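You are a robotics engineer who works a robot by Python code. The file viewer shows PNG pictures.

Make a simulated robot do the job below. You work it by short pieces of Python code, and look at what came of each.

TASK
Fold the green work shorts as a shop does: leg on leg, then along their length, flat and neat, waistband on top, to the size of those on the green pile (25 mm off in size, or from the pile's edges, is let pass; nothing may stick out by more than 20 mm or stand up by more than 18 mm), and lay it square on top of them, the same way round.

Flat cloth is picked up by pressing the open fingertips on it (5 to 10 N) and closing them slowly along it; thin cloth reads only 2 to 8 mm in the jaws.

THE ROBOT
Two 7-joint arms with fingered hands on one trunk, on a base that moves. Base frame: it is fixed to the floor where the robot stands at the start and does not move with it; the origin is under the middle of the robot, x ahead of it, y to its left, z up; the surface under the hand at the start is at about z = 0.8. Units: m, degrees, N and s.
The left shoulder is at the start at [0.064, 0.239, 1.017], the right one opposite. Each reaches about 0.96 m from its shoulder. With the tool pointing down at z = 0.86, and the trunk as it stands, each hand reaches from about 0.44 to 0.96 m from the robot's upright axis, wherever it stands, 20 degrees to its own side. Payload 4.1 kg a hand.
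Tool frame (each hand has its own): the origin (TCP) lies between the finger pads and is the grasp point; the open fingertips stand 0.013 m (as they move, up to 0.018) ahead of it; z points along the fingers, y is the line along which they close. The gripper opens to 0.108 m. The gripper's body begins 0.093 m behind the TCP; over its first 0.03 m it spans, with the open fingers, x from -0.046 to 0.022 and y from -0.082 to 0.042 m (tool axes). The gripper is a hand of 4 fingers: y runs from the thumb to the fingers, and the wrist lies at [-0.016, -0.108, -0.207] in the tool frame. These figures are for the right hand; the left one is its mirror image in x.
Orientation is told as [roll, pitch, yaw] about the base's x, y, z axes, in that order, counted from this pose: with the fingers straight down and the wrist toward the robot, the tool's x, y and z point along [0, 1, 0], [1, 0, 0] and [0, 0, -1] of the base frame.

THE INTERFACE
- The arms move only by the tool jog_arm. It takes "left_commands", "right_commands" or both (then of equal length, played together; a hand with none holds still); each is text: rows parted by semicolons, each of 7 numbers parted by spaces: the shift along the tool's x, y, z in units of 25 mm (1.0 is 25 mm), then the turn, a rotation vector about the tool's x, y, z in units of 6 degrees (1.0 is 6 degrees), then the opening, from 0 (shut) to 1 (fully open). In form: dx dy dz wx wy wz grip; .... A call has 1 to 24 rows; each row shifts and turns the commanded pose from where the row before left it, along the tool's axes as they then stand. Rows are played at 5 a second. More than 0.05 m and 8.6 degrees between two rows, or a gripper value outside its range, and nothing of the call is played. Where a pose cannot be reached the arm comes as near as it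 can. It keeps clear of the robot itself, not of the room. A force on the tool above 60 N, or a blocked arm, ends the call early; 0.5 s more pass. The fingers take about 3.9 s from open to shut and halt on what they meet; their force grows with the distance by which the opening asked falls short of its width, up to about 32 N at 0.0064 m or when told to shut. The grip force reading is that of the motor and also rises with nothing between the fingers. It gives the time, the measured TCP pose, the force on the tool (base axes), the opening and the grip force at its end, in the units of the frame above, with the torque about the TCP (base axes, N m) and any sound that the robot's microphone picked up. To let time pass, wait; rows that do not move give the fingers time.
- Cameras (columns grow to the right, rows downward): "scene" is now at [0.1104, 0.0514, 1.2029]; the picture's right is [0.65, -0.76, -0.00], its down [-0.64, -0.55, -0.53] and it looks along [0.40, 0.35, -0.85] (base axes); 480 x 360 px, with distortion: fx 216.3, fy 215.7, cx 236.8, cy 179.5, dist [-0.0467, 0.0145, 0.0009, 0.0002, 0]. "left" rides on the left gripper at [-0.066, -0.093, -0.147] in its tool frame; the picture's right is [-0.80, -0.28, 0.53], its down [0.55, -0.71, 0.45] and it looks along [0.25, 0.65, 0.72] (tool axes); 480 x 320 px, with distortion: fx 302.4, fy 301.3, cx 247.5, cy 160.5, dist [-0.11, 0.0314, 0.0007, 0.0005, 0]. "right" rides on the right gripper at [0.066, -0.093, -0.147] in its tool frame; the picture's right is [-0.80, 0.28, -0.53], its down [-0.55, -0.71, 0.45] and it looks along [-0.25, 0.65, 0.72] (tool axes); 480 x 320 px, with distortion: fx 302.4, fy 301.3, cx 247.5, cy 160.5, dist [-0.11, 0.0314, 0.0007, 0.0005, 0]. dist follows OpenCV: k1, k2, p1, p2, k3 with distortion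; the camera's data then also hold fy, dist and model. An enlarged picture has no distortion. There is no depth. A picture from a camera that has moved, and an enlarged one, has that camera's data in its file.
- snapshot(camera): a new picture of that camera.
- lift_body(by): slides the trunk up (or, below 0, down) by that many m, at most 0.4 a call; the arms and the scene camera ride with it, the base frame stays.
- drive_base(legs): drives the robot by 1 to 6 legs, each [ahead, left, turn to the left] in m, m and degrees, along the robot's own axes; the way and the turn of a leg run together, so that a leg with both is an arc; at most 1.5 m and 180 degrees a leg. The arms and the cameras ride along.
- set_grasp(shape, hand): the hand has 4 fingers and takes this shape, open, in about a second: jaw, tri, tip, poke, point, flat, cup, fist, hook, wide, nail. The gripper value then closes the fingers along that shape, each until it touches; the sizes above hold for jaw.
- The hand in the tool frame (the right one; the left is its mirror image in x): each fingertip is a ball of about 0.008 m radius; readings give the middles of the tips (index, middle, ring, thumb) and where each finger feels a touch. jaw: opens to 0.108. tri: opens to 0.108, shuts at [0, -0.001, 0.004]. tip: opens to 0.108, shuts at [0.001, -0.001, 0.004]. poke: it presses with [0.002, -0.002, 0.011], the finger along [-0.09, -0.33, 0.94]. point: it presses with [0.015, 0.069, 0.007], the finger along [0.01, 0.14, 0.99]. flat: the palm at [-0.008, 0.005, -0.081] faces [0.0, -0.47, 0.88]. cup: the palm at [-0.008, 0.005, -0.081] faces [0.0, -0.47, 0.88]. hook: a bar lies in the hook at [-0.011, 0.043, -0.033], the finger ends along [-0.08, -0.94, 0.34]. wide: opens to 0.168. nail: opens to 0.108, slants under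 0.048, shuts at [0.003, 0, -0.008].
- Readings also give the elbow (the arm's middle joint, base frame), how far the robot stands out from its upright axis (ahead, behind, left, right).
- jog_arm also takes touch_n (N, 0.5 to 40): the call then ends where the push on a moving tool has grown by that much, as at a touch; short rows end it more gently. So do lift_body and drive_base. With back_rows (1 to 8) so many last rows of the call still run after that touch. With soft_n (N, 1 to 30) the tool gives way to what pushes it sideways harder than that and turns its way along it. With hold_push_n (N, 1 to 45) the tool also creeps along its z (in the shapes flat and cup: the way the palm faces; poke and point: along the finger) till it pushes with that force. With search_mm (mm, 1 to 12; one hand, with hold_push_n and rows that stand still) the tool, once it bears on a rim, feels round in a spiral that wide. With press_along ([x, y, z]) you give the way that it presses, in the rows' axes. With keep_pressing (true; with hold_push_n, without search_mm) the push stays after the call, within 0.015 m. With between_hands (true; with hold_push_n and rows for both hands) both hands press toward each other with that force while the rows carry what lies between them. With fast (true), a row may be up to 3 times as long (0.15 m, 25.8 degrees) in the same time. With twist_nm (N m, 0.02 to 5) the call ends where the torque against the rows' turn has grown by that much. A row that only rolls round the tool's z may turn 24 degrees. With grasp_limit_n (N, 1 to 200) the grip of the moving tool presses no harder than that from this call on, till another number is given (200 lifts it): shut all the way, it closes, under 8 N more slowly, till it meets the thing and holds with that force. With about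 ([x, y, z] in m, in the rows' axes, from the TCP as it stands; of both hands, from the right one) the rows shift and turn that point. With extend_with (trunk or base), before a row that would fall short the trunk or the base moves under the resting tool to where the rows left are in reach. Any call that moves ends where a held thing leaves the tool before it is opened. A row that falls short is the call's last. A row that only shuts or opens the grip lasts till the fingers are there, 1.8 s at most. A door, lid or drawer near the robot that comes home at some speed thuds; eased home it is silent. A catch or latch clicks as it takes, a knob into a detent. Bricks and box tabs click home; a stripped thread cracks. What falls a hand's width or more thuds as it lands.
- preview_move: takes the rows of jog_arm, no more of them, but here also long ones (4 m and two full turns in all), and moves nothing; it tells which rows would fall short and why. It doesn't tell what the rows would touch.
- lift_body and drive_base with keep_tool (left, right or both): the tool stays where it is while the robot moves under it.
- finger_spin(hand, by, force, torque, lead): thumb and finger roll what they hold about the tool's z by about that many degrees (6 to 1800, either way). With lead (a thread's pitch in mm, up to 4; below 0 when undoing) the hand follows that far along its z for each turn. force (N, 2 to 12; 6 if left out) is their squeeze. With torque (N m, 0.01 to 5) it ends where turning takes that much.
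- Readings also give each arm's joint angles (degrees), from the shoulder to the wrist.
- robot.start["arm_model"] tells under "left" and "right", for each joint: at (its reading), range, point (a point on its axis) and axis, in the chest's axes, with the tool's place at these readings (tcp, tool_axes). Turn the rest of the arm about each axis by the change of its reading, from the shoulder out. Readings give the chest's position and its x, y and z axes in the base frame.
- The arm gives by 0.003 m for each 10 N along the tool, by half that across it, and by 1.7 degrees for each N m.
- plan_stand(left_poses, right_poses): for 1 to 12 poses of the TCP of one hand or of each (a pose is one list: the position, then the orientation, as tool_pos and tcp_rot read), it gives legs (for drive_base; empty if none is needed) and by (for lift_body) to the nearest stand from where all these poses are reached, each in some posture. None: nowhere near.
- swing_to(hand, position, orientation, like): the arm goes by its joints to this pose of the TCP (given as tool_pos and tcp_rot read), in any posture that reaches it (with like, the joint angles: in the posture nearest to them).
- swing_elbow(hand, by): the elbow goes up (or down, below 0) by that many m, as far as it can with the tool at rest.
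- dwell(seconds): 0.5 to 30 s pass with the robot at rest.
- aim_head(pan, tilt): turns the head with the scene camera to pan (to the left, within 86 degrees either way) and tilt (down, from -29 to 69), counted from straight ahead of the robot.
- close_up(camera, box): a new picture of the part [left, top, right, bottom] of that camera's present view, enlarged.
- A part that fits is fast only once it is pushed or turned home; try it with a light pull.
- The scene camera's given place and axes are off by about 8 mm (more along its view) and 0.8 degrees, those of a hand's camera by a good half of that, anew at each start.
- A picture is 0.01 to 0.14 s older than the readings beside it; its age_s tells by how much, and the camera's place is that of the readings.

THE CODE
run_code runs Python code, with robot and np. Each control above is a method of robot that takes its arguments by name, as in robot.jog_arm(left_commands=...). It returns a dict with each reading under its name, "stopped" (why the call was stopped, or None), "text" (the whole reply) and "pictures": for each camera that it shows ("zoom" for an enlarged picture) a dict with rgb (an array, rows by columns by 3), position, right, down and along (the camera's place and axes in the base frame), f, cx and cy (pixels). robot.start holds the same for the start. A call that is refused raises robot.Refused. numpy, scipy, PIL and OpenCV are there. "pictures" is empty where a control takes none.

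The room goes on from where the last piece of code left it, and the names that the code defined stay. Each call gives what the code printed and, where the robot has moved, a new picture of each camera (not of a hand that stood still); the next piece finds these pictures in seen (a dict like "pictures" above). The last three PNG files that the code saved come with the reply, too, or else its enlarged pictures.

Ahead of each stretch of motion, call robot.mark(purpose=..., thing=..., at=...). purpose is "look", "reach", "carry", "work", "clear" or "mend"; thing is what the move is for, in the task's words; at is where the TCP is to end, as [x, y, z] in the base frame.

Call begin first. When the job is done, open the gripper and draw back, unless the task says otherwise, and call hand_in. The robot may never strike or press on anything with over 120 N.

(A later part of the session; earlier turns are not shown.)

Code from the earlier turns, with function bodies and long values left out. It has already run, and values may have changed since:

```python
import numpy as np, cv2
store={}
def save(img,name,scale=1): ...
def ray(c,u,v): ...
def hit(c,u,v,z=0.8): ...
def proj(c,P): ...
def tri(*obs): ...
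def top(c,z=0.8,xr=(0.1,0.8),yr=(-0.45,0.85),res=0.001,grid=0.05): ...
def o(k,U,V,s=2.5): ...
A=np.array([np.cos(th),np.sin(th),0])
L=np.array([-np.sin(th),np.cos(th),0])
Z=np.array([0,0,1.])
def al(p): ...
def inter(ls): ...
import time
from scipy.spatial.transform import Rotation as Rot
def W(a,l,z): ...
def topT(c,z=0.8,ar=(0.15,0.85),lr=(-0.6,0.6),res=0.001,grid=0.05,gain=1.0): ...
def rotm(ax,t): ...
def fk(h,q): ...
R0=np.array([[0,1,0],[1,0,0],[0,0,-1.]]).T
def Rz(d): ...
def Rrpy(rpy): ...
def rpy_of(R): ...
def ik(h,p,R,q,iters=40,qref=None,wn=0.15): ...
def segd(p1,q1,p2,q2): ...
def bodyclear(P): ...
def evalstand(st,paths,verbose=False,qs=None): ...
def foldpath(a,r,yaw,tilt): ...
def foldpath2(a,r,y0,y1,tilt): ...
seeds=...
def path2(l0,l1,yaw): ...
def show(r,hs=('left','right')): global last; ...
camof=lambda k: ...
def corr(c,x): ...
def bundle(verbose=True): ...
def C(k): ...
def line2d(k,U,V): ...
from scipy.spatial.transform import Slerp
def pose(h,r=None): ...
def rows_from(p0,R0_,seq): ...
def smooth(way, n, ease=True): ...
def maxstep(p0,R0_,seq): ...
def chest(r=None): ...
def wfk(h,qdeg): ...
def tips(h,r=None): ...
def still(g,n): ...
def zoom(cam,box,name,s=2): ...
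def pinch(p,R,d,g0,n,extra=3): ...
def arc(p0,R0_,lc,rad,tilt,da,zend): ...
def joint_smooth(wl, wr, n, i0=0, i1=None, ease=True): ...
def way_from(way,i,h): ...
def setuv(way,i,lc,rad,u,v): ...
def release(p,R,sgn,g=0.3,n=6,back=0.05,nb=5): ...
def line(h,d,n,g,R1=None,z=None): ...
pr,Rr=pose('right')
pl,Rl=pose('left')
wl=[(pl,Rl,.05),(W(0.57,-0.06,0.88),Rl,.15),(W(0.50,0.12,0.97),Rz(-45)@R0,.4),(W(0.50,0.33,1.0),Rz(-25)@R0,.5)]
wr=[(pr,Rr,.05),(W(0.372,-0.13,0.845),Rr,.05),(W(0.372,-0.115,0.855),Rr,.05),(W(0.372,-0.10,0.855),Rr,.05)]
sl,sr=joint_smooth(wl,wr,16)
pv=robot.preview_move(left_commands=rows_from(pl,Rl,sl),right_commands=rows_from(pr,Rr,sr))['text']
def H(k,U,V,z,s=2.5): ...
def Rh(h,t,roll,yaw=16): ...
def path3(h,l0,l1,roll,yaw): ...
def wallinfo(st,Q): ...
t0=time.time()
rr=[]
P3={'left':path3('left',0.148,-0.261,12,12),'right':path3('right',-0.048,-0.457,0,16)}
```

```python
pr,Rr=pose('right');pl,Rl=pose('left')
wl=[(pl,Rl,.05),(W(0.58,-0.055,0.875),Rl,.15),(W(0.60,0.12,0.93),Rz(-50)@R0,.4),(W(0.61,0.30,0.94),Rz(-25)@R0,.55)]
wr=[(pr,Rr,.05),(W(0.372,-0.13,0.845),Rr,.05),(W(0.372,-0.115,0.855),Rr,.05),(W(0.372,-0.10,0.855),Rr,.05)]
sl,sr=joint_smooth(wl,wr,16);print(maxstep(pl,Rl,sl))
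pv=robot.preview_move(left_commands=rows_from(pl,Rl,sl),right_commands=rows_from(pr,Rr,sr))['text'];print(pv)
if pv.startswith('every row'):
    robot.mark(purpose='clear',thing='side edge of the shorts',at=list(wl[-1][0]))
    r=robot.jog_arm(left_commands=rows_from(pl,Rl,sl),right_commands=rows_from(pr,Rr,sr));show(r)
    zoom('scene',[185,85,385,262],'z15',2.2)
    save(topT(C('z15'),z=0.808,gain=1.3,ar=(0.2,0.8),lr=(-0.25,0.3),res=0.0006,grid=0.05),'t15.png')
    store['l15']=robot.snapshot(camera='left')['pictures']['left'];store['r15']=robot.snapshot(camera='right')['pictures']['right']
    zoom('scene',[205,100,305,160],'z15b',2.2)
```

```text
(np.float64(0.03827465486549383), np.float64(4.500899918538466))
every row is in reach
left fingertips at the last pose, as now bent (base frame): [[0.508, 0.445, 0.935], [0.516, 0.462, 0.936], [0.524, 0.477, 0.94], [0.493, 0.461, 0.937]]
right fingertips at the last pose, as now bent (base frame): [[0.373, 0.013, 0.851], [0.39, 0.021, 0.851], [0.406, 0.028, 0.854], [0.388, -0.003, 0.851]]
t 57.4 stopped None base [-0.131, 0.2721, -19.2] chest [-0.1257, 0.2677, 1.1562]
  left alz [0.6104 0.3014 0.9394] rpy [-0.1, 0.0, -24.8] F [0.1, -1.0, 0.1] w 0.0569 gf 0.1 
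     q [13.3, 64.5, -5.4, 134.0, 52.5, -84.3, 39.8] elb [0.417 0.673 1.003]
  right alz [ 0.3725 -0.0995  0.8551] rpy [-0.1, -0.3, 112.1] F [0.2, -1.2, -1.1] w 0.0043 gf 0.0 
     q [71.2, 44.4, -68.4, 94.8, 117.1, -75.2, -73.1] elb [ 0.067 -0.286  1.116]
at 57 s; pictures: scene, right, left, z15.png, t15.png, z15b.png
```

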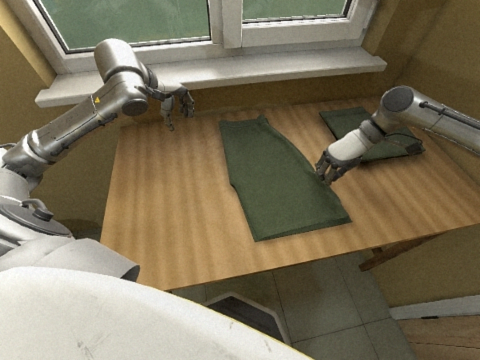

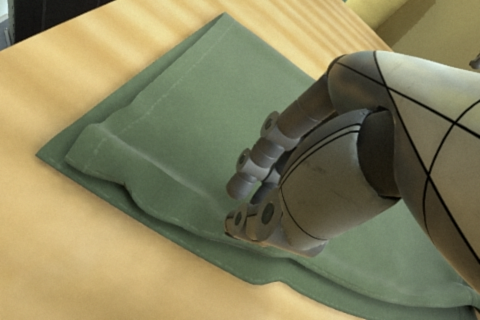

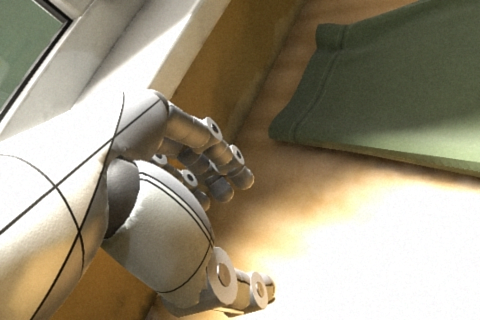

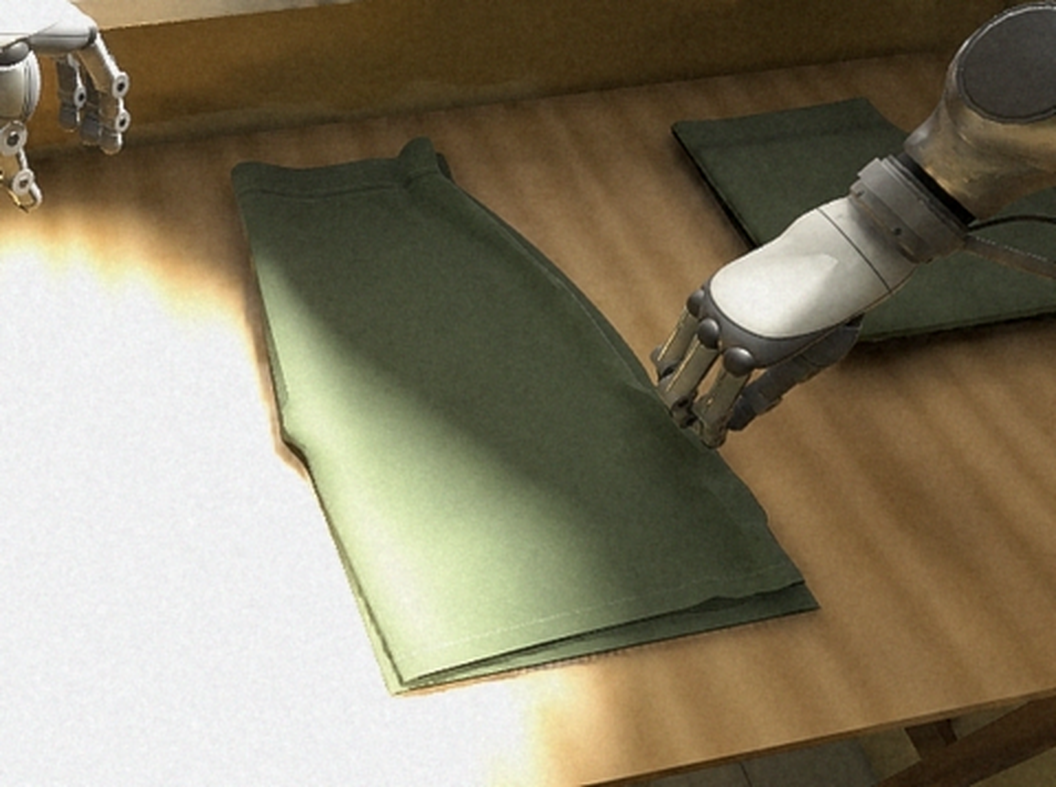

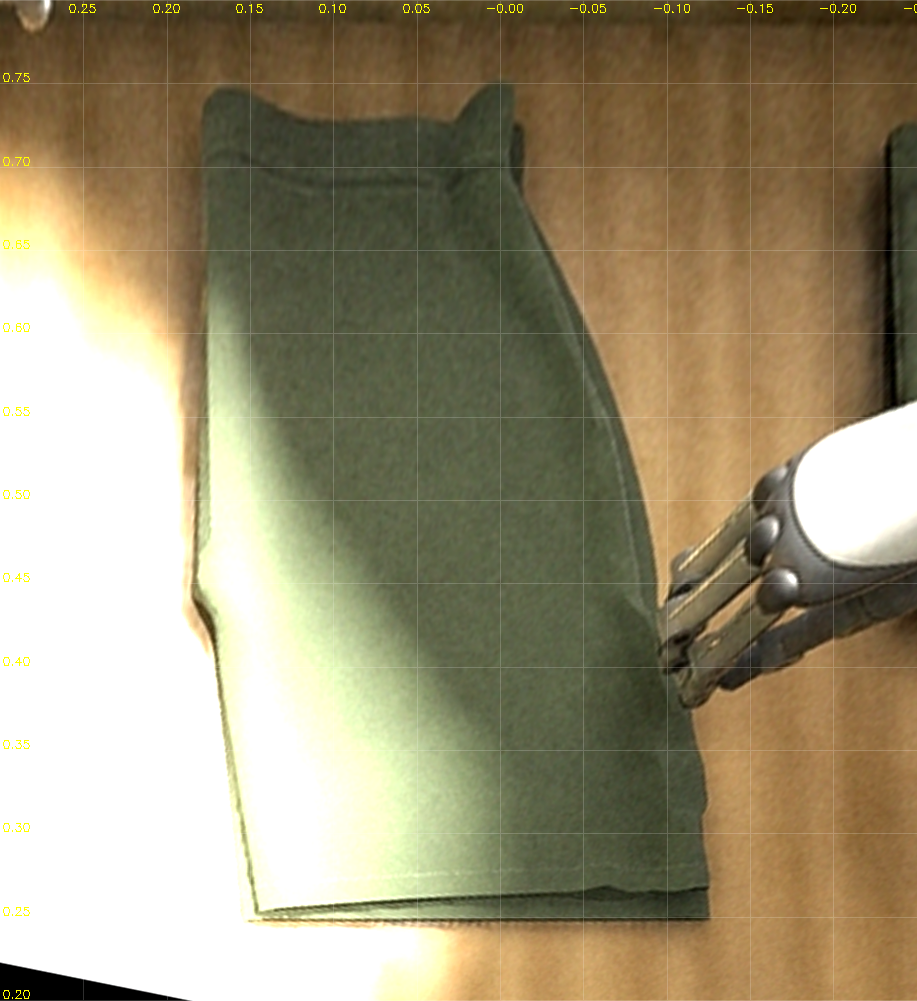

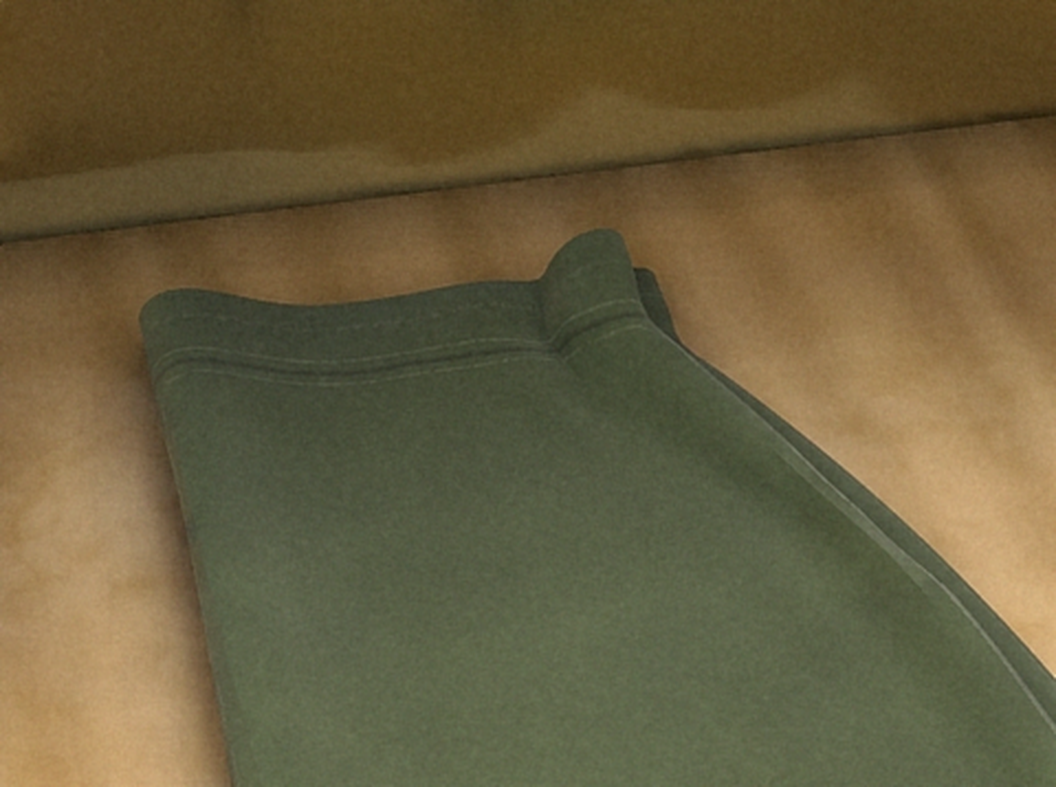

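```python
zoom('left',[255,0,405,150],'lz15',2.0);zoom('scene',[240,105,290,143],'z15c',2.2);zoom('right',[20,60,330,320],'rz15',2.3)
```

```text
at 57 s; pictures: lz15.png, z15c.png, rz15.png
```

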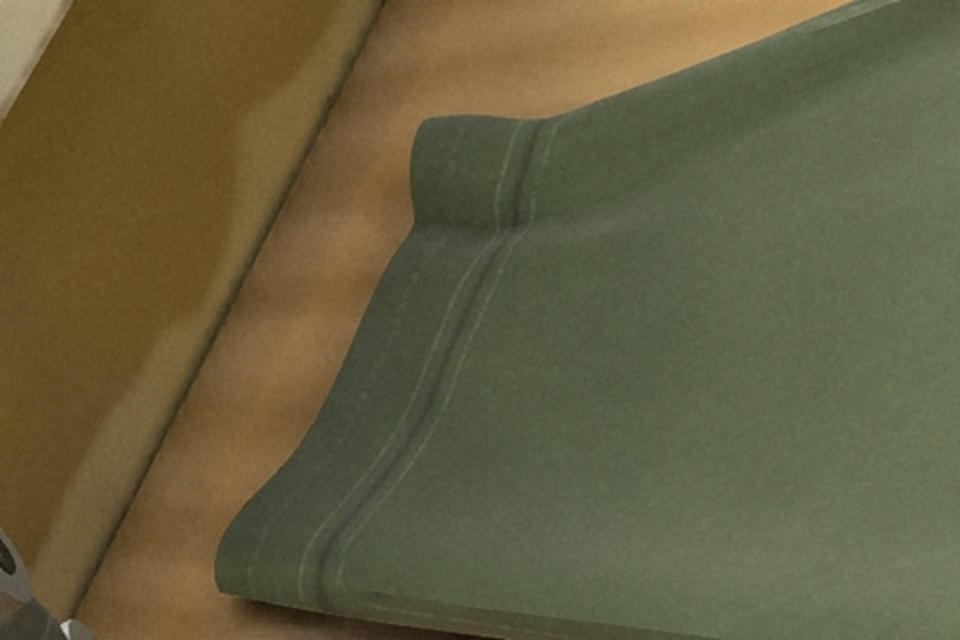

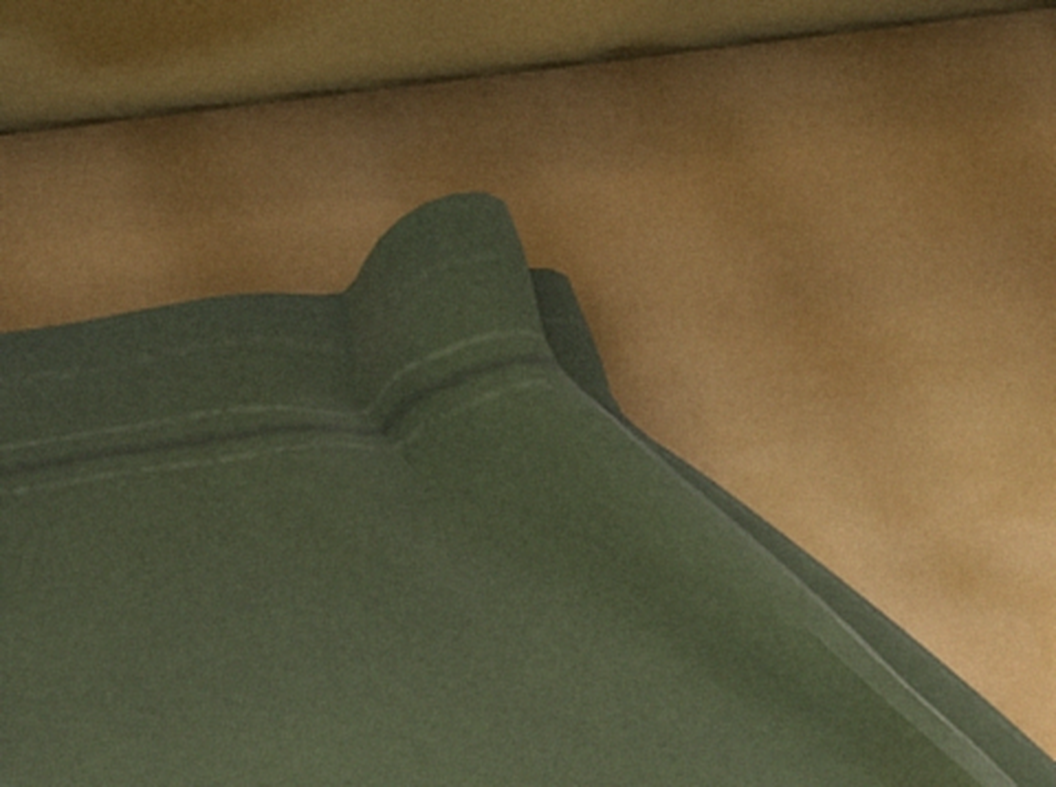

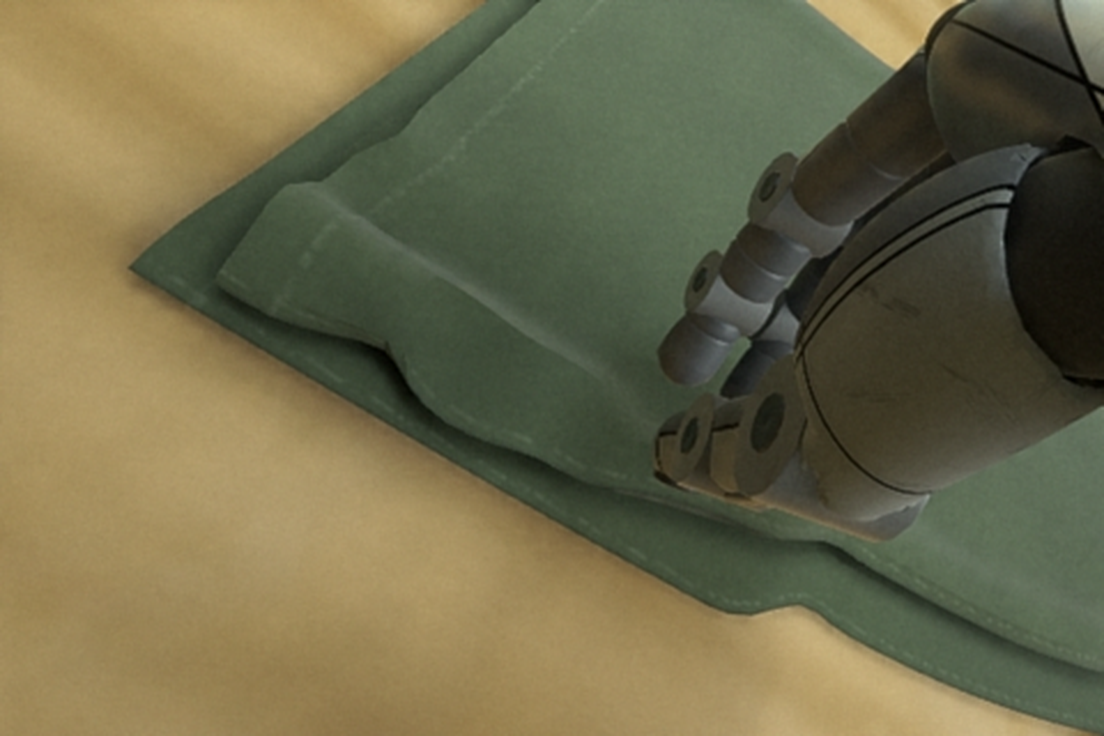

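```python
def T(*obs):
    p,e=tri(*[(C(x[0]),)+o(*x)[1:] for x in obs]);return al(p).round(4),np.round(e,4)
print('top waist corner top',T(('lz15',424,120,2),('z15c',497,196,2.2)))
print('waistband seam at edge',T(('lz15',541,118,2),('z15c',545,348,2.2)))
print('valley top',T(('lz15',414,222,2),('z15c',346,292,2.2)))
print('valley seam',T(('lz15',513,228,2),('z15c',378,428,2.2)))
print('centre loop',T(('lz15',222,545,2),('z15b',165,291,2.2)))
print('top hem corner',T(('rz15',217,277,2.3),('z15',805,582,2.2)),T(('rz14',326,367,2.3),('z14b',734,576,2.2)))
print('low hem corner',T(('rz15',130,267,2.3),('z15',819,607,2.2)))
print('kink',T(('rz15',388,345,2.3),('z14b',659,450,2.2)))
print('notch top',T(('rz15',826,542,2.3),('lz14',985,197,2.3)),'low',T(('rz15',802,606,2.3),('lz14',925,197,2.3)))
```

```text
top waist corner top (array([0.7232, 0.0009, 0.8289]), array([0.0006, 0.0006]))
waistband seam at edge (array([0.6827, 0.0027, 0.8252]), array([0., 0.]))
valley top (array([0.7227, 0.029 , 0.8114]), array([0.0007, 0.0007]))
valley seam (array([0.6869, 0.0318, 0.8082]), array([0.0003, 0.0003]))
centre loop (array([0.7287, 0.1683, 0.8234]), array([0.0005, 0.0005]))
top hem corner (array([ 0.2667, -0.1236,  0.8099]), array([0.0005, 0.0005])) (array([ 0.2668, -0.1235,  0.8098]), array([0.001, 0.001]))
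low hem corner (array([ 0.2512, -0.1294,  0.8018]), array([0.0002, 0.0002]))
kink (array([ 0.3077, -0.1165,  0.8195]), array([0.0019, 0.0019]))
notch top (array([ 0.4375, -0.0846,  0.8118]), array([0.0008, 0.0008])) low (array([ 0.4428, -0.1002,  0.8011]), array([0.0007, 0.0007]))
at 57 s; pictures: none, as the robot has not moved
```

```python
pr,Rr=pose('right')
wr=[(pr,Rr,.05),(W(0.30,-0.10,0.845),Rr,.05),(W(0.286,-0.10,0.832),Rr,.05),(W(0.286,-0.10,0.8185),Rr,.05)]
robot.mark(purpose='work',thing='smooth the top hem corner of the shorts onto the lower one',at=list(W(0.27,-0.106,0.8185)))
r=robot.jog_arm(right_commands=rows_from(pr,Rr,smooth(wr,9)));show(r,['right'])
r=robot.jog_arm(right_commands=line('right',-A*0.016-L*0.005,5,.05));show(r,['right'])
zoom('scene',[235,160,375,255],'z16',2.2);zoom('right',[120,90,340,320],'rz16',2.0)
```

```text
t 59.5 stopped None base [-0.131, 0.2721, -19.2] chest [-0.126, 0.2674, 1.1555]
  right alz [ 0.2857 -0.1002  0.8184] rpy [-0.1, -0.3, 112.1] F [-0.8, 0.4, 0.3] w 0.0043 gf 0.1 
     q [64.4, 54.4, -70.3, 110.6, 113.4, -68.7, -71.2] elb [-0.007 -0.314  1.105]
t 61.0 stopped None base [-0.131, 0.2721, -19.2] chest [-0.1261, 0.2674, 1.1568]
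  right alz [ 0.27   -0.1043  0.8189] rpy [-0.1, -0.3, 112.1] F [1.5, 0.6, -1.0] w 0.0043 gf 0.0 
     q [63.9, 56.7, -71.0, 113.0, 113.6, -67.7, -71.6] elb [-0.021 -0.32   1.111]
at 61 s; pictures: scene, right, z16.png, rz16.png
```

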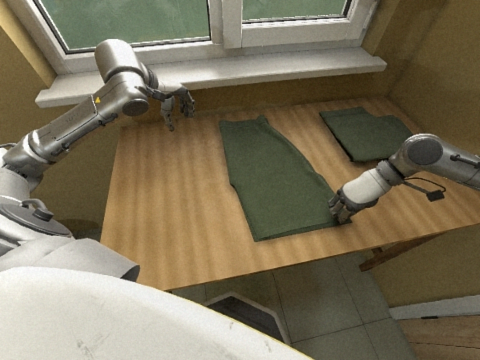

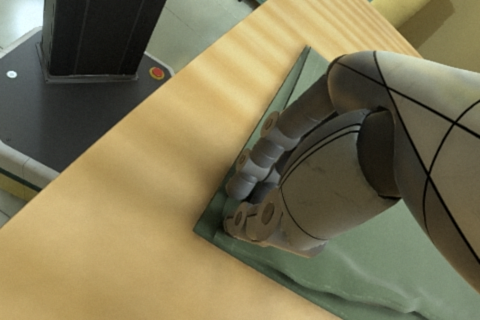

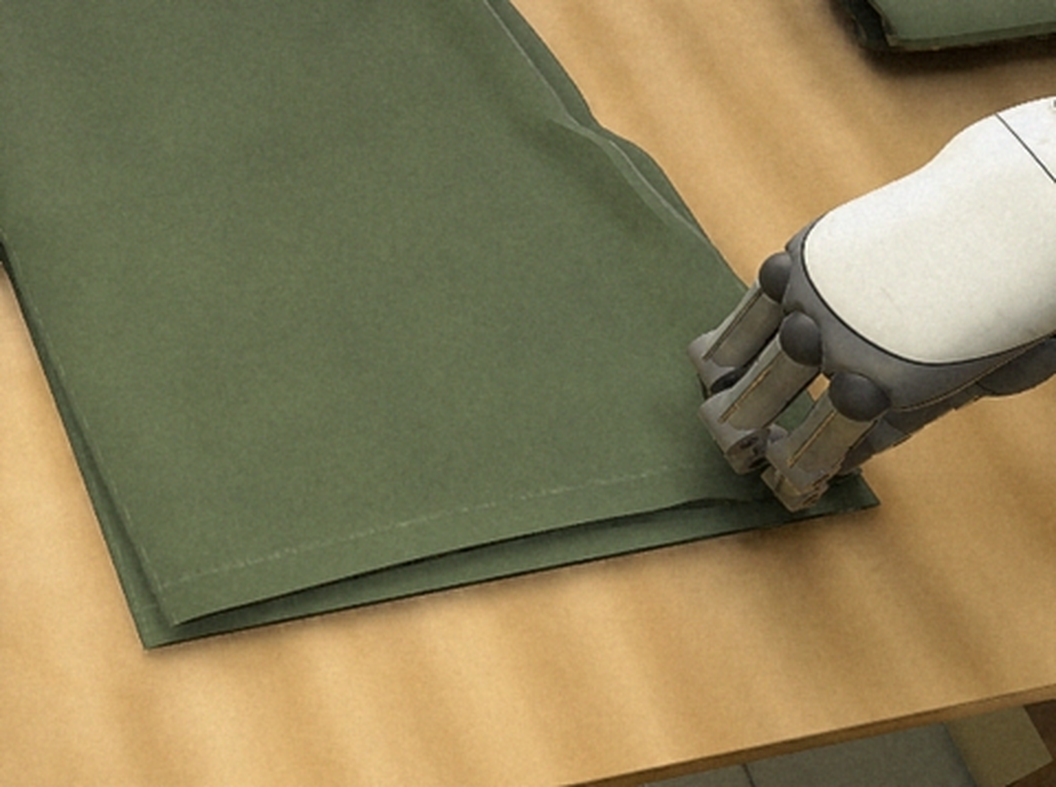

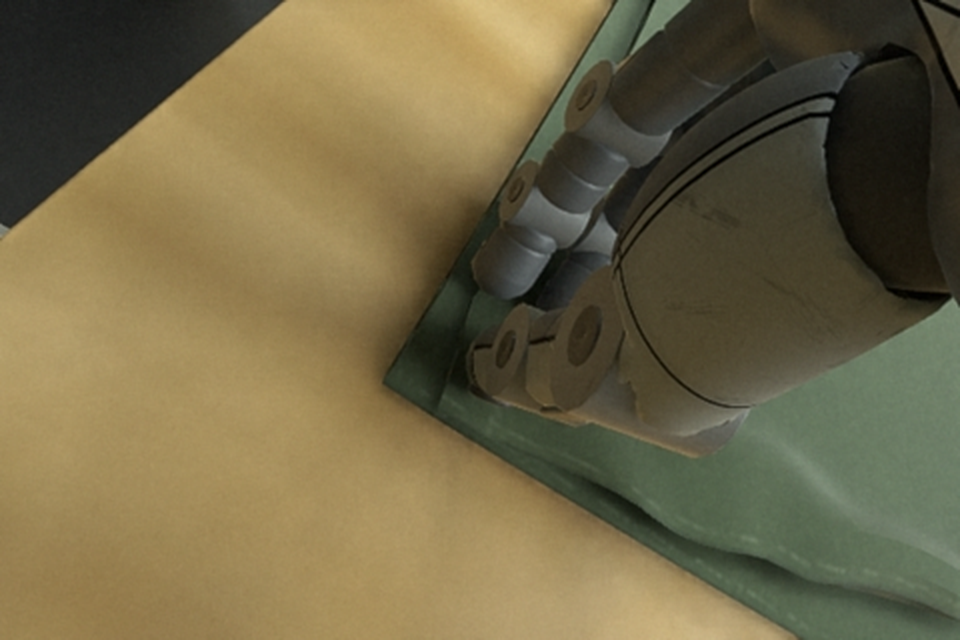

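```python
pr,Rr=pose('right')
seq=[(pr-Z*0.0012,Rr,.05),(pr-Z*0.0024,Rr,.05)]+[(pr-Z*0.0024-A*0.002*i,Rr,.05) for i in range(1,6)]
r=robot.jog_arm(right_commands=rows_from(pr,Rr,seq));show(r,['right'])
zoom('scene',[235,160,375,255],'z17',2.2);zoom('right',[120,90,340,320],'rz17',2.0)
```

```text
t 62.8 stopped None base [-0.131, 0.2721, -19.2] chest [-0.1261, 0.2676, 1.1568]
  right alz [ 0.2609 -0.1046  0.8173] rpy [-0.2, -0.3, 112.1] F [3.2, 0.5, 1.0] w 0.0051 gf 0.0 
     q [63.2, 57.8, -70.9, 114.5, 113.3, -67.3, -71.5] elb [-0.029 -0.322  1.111]
at 63 s; pictures: scene, right, z17.png, rz17.png
```

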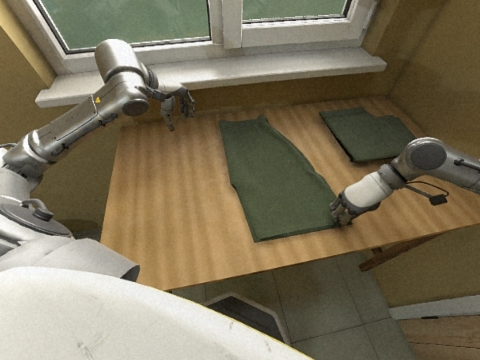

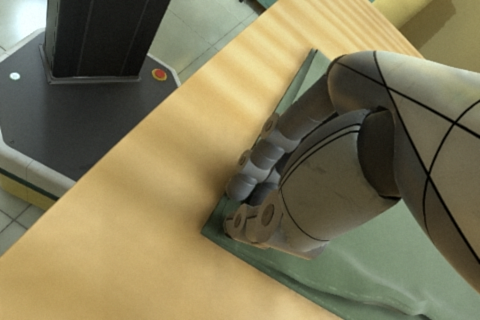

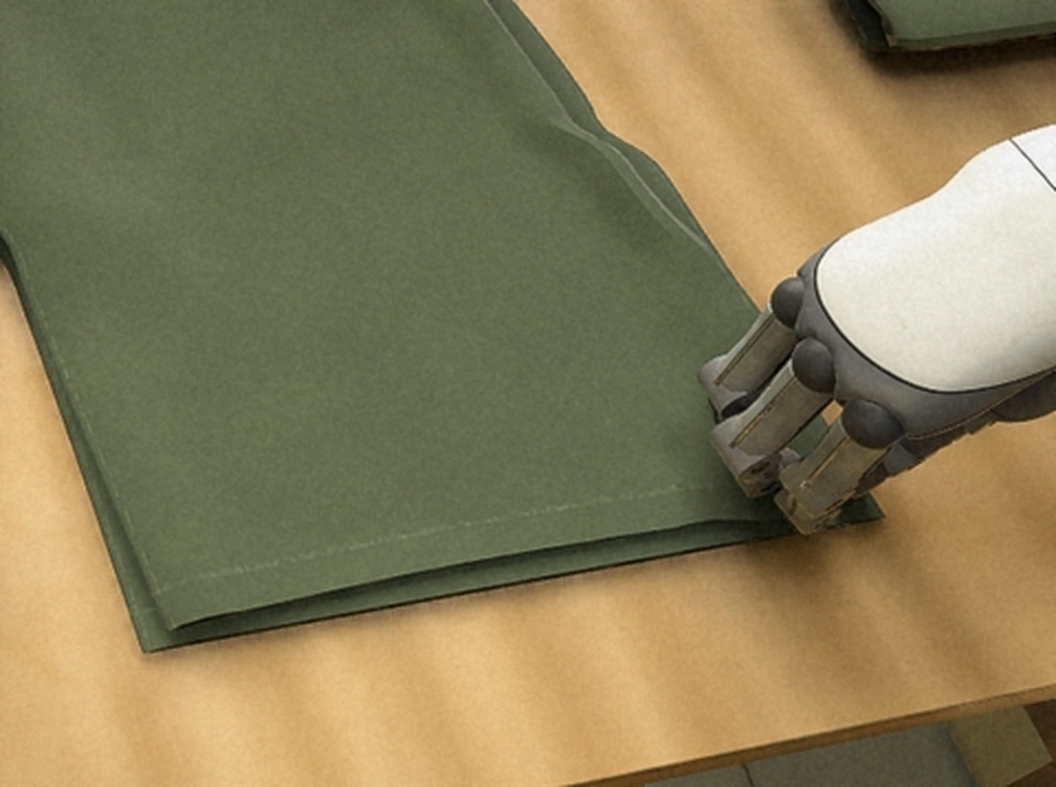

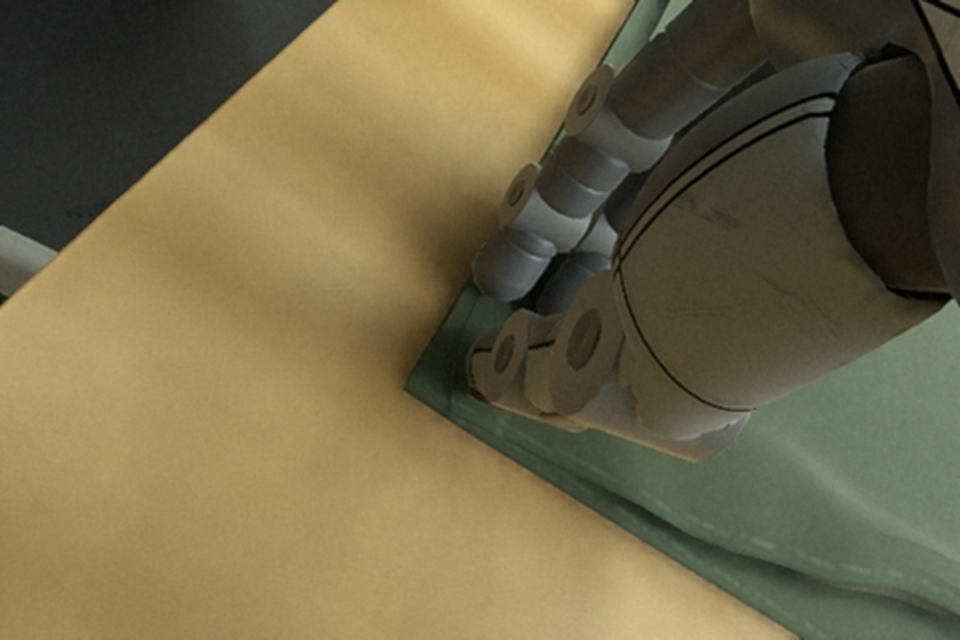

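```python
for st in [(-0.2,0.05,2,0.30),(-0.22,0.04,4,0.26),(-0.19,0.06,4,0.26),(-0.22,0.02,2,0.30)]:
    out,dd=evalstand(st,P3,qs={'left':seeds['left'][1],'right':seeds['right'][1]},verbose=(st[3]==0.30 and st[0]==-0.2))
    print(st,{h:(round(float(out[h]['err']),3),round(out[h]['marg']),round(float(out[h]['bc']),2)) for h in out},wallinfo(st,out['right']['Q']))
def PP(p,R): return [float(x) for x in list(p)+list(rpy_of(R))]
print(robot.plan_stand(left_poses=[PP(*x) for x in P3['left']],right_poses=[PP(*x) for x in P3['right']])['text'])
```

```text
left 0 [ 19.  43. -46. 101.  13. -55.  71.] err 0.000 elb [0.12 0.46 1.05] wr [0.35 0.21 1.02] bc 0.23
left 1 [ 23.  51. -41. 118.  15. -68.  73.] err 0.000 elb [0.14 0.49 1.1 ] wr [0.34 0.21 1.15] bc 0.25
left 2 [ 36.  54. -41. 125.  15. -76.  76.] err 0.000 elb [0.2  0.48 1.15] wr [0.33 0.18 1.27] bc 0.26
left 3 [ 53.  31. -51.  99.  -1. -74.  77.] err 0.000 elb [0.27 0.31 1.14] wr [0.39 0.01 1.26] bc 0.20
left 4 [ 79.  -3. -78.  19.  -2. -37. 104.] err 0.000 elb [0.24 0.04 1.23] wr [ 0.48 -0.19  1.2 ] bc 0.14
left 5 [ 60.   4. -69.  56. -22. -62. 102.] err 0.000 elb [0.24 0.12 1.13] wr [ 0.35 -0.19  1.11] bc 0.14
left 6 [ 47.  -1. -69.  57. -36. -65. 106.] err 0.000 elb [0.18 0.12 1.06] wr [ 0.27 -0.19  1.02] bc 0.10
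left 7 [ 43.  -6. -71.  44. -45. -60. 117.] err 0.000 elb [0.15 0.11 1.04] wr [ 0.25 -0.19  0.94] bc 0.08
right 0 [ 46.  12. -69.  74.  14. -62.  65.] err 0.000 elb [ 0.09 -0.28  1.06] wr [ 0.35 -0.06  1.02] bc 0.14
right 1 [ 54.  19. -66.  93.  15. -74.  68.] err 0.000 elb [ 0.12 -0.32  1.11] wr [ 0.33 -0.06  1.16] bc 0.17
right 2 [ 63.  27. -63. 103.  17. -77.  71.] err 0.000 elb [ 0.14 -0.37  1.19] wr [ 0.33 -0.09  1.28] bc 0.20
right 3 [ 59.  39. -57.  91.  15. -50.  62.] err 0.000 elb [ 0.1  -0.44  1.2 ] wr [ 0.38 -0.27  1.27] bc 0.23
right 4 [ 71.  35. -75.  37.  44.  -1.  44.] err 0.000 elb [ 0.15 -0.4   1.24] wr [ 0.48 -0.47  1.21] bc 0.22
right 5 [ 40.  42. -41.  72.  10. -15.  48.] err 0.000 elb [ 0.01 -0.47  1.11] wr [ 0.35 -0.47  1.12] bc 0.23
right 6 [ 24.  39. -32.  77.  -1. -10.  48.] err 0.000 elb [-0.07 -0.45  1.05] wr [ 0.27 -0.47  1.03] bc 0.22
right 7 [ 20.  31. -27.  68.  -5.  -1.  43.] err 0.000 elb [-0.08 -0.41  1.01] wr [ 0.25 -0.47  0.95] bc 0.20
(-0.2, 0.05, 2, 0.3) {'left': (0.0, 17, 0.08), 'right': (0.0, 35, 0.14)} [-0.4671 -0.4298 -0.5094]
(-0.22, 0.04, 4, 0.26) {'left': (0.002, 9, 0.09), 'right': (0.0, 36, 0.15)} [-0.4871 -0.434  -0.5116]
(-0.19, 0.06, 4, 0.26) {'left': (0.0, 17, 0.09), 'right': (0.0, 35, 0.16)} [-0.4886 -0.4359 -0.5084]
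(-0.22, 0.02, 2, 0.3) {'left': (0.0, 19, 0.09), 'right': (0.0, 27, 0.13)} [-0.4774 -0.4311 -0.509 ]
legs: [[0.15, -0.225, 0.0], [0.0, 0.0, 15.0]]
by: 0.0
at 63 s; pictures: scene
```

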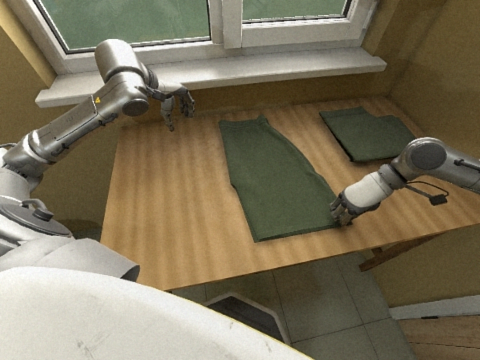

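```python
def path4(h,l0,l1,roll,yaw,T=48):
    P=[(0.458,l0,0.818,0),(0.47,l0,0.97,8),(0.50,l0-0.03,1.12,18),(0.58,(l0+l1)/2,1.14,25),(0.69,l1,1.10,28),(0.56,l1,1.02,32),(0.48,l1,0.93,40),(0.46,l1,0.85,T)]
    way=[(W(a,l,z),Rh(h,t,roll,yaw),0) for a,l,z,t in P]
    return way
wl=path4('left',0.148,-0.261,10,14);wr=path4('right',-0.048,-0.457,0,16)
sl,sr=joint_smooth(wl,wr,36,ease=False)
P4={'left':[wl[0][:2]]+[x[:2] for x in sl],'right':[wr[0][:2]]+[x[:2] for x in sr]}
for st in [(-0.18,0.05,2,0.30),(-0.18,0.05,2,0.22),(-0.17,0.07,2,0.22),(-0.18,0.08,0,0.14),(-0.17,0.03,-2,0.26),(-0.17,0.06,4,0.26),(-0.2,0.02,0,0.22)]:
    out,dd=evalstand(st,P4,qs={'left':seeds['left'][1],'right':seeds['right'][1]})
    print(st,{h:(round(float(out[h]['err']),3),round(out[h]['marg']),round(float(out[h]['bc']),2),round(float(np.degrees(np.abs(np.diff(out[h]['Q'],axis=0)).max())))) for h in out},wallinfo(st,out['right']['Q']).round(2),np.degrees(out['right']['Q'][-1]).round(),np.degrees(out['left']['Q'][-1]).round())
```

```text
(-0.18, 0.05, 2, 0.3) {'left': (0.0, 13, 0.07, 12), 'right': (0.0, 36, 0.14, 11)} [-0.48 -0.42 -0.53] [ 15.  25. -17.  67.  -1.  10.  29.] [ 41. -10. -73.  34. -57. -66. 126.]
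(-0.18, 0.05, 2, 0.22) {'left': (0.0, 11, 0.08, 11), 'right': (0.0, 33, 0.17, 10)} [-0.51 -0.43 -0.53] [ 14.  31. -18.  81.  -5.  -1.  38.] [ 41.  -5. -67.  55. -54. -70. 110.]
(-0.17, 0.07, 2, 0.22) {'left': (0.0, 10, 0.08, 12), 'right': (0.0, 30, 0.18, 10)} [-0.5  -0.43 -0.53] [ 13.  33. -18.  81.   0.   0.  36.] [ 43.  -8. -70.  51. -52. -71. 111.]
(-0.18, 0.08, 0, 0.14) {'left': (0.0, 9, 0.09, 12), 'right': (0.0, 29, 0.2, 15)} [-0.5  -0.42 -0.53] [ 18.  39. -22.  89.   8.  -9.  35.] [ 46.  -4. -65.  63. -47. -76. 100.]
(-0.17, 0.03, -2, 0.26) {'left': (0.0, 7, 0.07, 10), 'right': (0.0, 34, 0.14, 10)} [-0.51 -0.43 -0.53] [ 16.  24. -20.  74.  -7.   3.  35.] [ 33.  -1. -63.  57. -62. -68. 111.]
(-0.17, 0.06, 4, 0.26) {'left': (0.0, 12, 0.07, 12), 'right': (0.0, 30, 0.16, 9)} [-0.5  -0.43 -0.53] [ 11.  30. -15.  76.  -4.   5.  35.] [ 42. -11. -73.  42. -54. -68. 119.]
(-0.2, 0.02, 0, 0.22) {'left': (0.0, 12, 0.09, 10), 'right': (0.0, 35, 0.16, 12)} [-0.52 -0.43 -0.53] [ 18.  26. -20.  78. -10.  -2.  40.] [ 37.   0. -62.  60. -57. -67. 106.]
at 63 s; pictures: none, as the robot has not moved
```

```python
ST=(-0.19,0.04,4,0.28)
bx,by_,bh=last['robot x, y, heading']
def to_now(p,R):
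    Rd=Rz(bh-ST[2]);return Rd@(p-W(ST[0],ST[1],0))+np.array([bx,by_,0]),Rd@R
pL,RLn=to_now(W(0.44,0.17,0.90),Rh('left',0,10,14));pRn,RRn=to_now(W(0.44,-0.07,0.90),Rh('right',0,0,16))
print(al(pL),al(pRn),rpy_of(RLn),rpy_of(RRn))
pr,Rr=pose('right');pl,Rl=pose('left')
wl=[(pl,Rl,.55),(pl+(pL-pl)*0.1,Rl,.55),(pl+(pL-pl)*0.5,Slerp([0,1],Rot.from_matrix([Rl,RLn]))(0.5).as_matrix(),.55),(pL,RLn,.55)]
wr=[(pr,Rr,.05),(pr+Z*0.03,Rr,.05),(W(0.38,-0.085,0.89),Rz(58)@R0,.35),(pRn,RRn,.55)]
sl,sr=joint_smooth(wl,wr,22);print(maxstep(pl,Rl,sl),maxstep(pr,Rr,sr))
pv=robot.preview_move(left_commands=rows_from(pl,Rl,sl),right_commands=rows_from(pr,Rr,sr))['text'];print(pv)
d=Rz(-(bh+(ST[2]-bh)/2))@(W(ST[0],ST[1],0)-np.array([bx,by_,0]));dth=np.radians(ST[2]-bh);d*=(dth/2)/np.sin(dth/2);print(d)
```

```text
[0.5793 0.169  0.9   ] [ 0.4848 -0.0516  0.9   ] [-9.994  -0.3472 -9.1696] [ 0.   0.  -7.2]
(np.float64(0.00784901938176687), np.float64(1.2494203884092503)) (np.float64(0.02102868288150689), np.float64(7.356962612467583))
every row is in reach
left fingertips at the last pose, as now bent (base frame): [[0.545, 0.307, 0.898], [0.548, 0.324, 0.895], [0.552, 0.343, 0.896], [0.474, 0.331, 0.897]]
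right fingertips at the last pose, as now bent (base frame): [[0.49, 0.092, 0.894], [0.488, 0.073, 0.894], [0.487, 0.056, 0.897], [0.467, 0.085, 0.894]]
[-0.0245 -0.2938  0.    ]
at 63 s; pictures: scene
```

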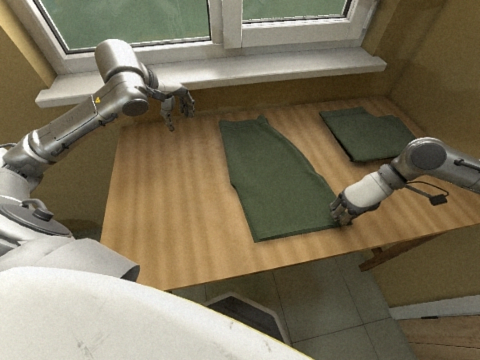

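```python
robot.mark(purpose='reach',thing='the shorts at the line of the cross fold',at=list(W(0.455,-0.048,0.818)))
r=robot.jog_arm(left_commands=rows_from(pl,Rl,sl),right_commands=rows_from(pr,Rr,sr));show(r)
if not r['stopped']:
    r=robot.lift_body(by=0.14)
    r=robot.drive_base(legs=[[float(d[0]),float(d[1]),ST[2]-bh]]);show(r)
    r=robot.aim_head(pan=0,tilt=52);show(r)
    print(al(np.r_[r['robot x, y, heading'][:2],0]))
    store['s18']=robot.snapshot(camera='scene')['pictures']['scene'];store['l18']=robot.snapshot(camera='left')['pictures']['left'];store['r18']=robot.snapshot(camera='right')['pictures']['right']
    save(store['s18']['rgb'],'s18.png',2.5)
```

```text
t 67.8 stopped None base [-0.131, 0.2721, -19.2] chest [-0.1255, 0.2674, 1.1559]
  left alz [0.5791 0.169  0.9001] rpy [-10.1, -0.6, -9.4] F [-0.5, 1.8, 0.6] w 0.0577 gf 0.1 
     q [25.6, 46.4, -24.2, 130.8, 31.5, -93.6, 63.7] elb [0.438 0.553 0.929]
  right alz [ 0.4842 -0.0514  0.8986] rpy [0.1, 0.1, -7.0] F [-2.2, -0.3, -0.2] w 0.0585 gf 0.1 
     q [70.6, 33.7, -73.6, 111.4, 39.3, -82.0, 81.2] elb [ 0.117 -0.247  1.082]
t 72.2 stopped None base [-0.1942, -0.0188, 4.8] chest [-0.186, -0.0154, 1.2952]
  left alz [0.4396 0.1738 1.0395] rpy [-10.2, -0.6, 14.1] F [0.0, 1.8, 0.8] w 0.0577 gf 0.0 
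     q [25.7, 46.6, -24.2, 130.9, 31.7, -93.6, 63.8] elb [0.156 0.468 1.069]
  right alz [ 0.4403 -0.0664  1.038 ] rpy [0.0, 0.2, 16.6] F [-0.3, -1.8, -0.3] w 0.0585 gf 0.0 
     q [70.9, 33.9, -74.0, 111.5, 39.5, -81.8, 81.4] elb [ 0.181 -0.394  1.224]
t 73.5 stopped None base [-0.1943, -0.0191, 4.8] chest [-0.1864, -0.0176, 1.2953]
  left alz [0.4386 0.172  1.0403] rpy [-10.1, -0.7, 14.1] F [-0.1, 2.0, 1.0] w 0.0577 gf 0.0 
     q [25.6, 46.6, -24.2, 130.9, 31.7, -93.6, 63.9] elb [0.156 0.468 1.069]
  right alz [ 0.4394 -0.0683  1.0385] rpy [0.1, 0.1, 16.6] F [-0.5, -0.8, -0.2] w 0.0585 gf 0.0 
     q [71.0, 33.9, -74.0, 111.5, 39.5, -81.8, 81.4] elb [ 0.181 -0.394  1.224]
[-0.192   0.0352  0.    ]
at 74 s; pictures: scene, right, left, s18.png
```

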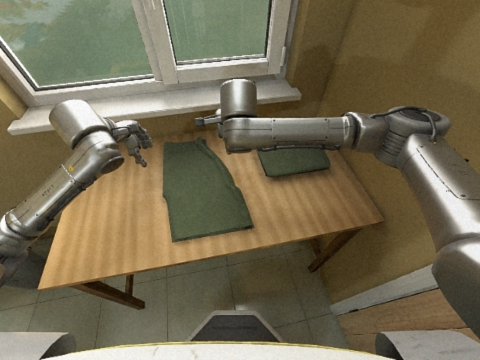

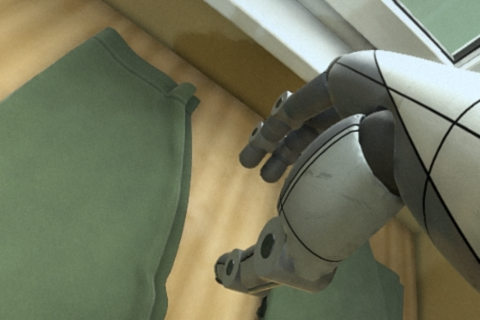

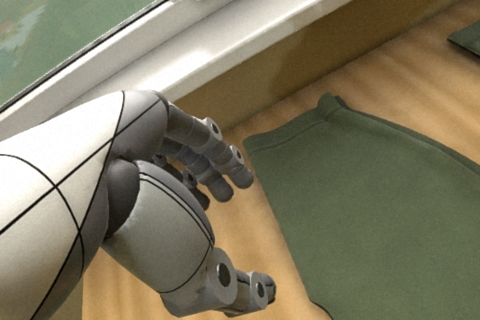

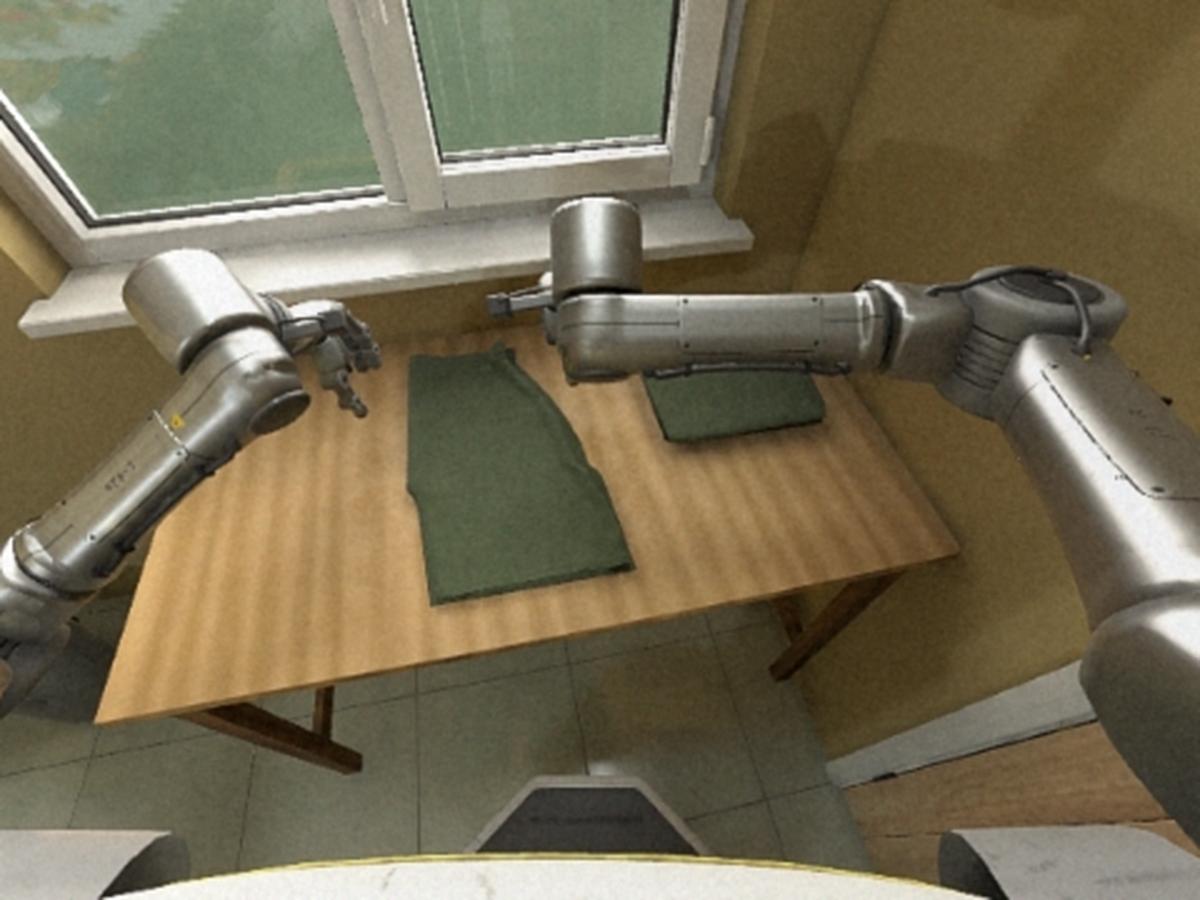

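```python
zoom('scene',[140,125,280,250],'z18',2.2)
save(topT(C('z18'),z=0.806,gain=1.3,ar=(0.2,0.8),lr=(-0.25,0.3),res=0.0006,grid=0.05),'t18.png')
im=np.hstack([topT(C('l18'),z=0.806,gain=1.1,ar=(0.38,0.78),lr=(-0.15,0.25),res=0.0006,grid=0.05),topT(C('r18'),z=0.806,gain=1.1,ar=(0.38,0.78),lr=(-0.15,0.25),res=0.0006,grid=0.05)])
save(im,'t18h.png')
```

```text
at 74 s; pictures: z18.png, t18.png, t18h.png
```

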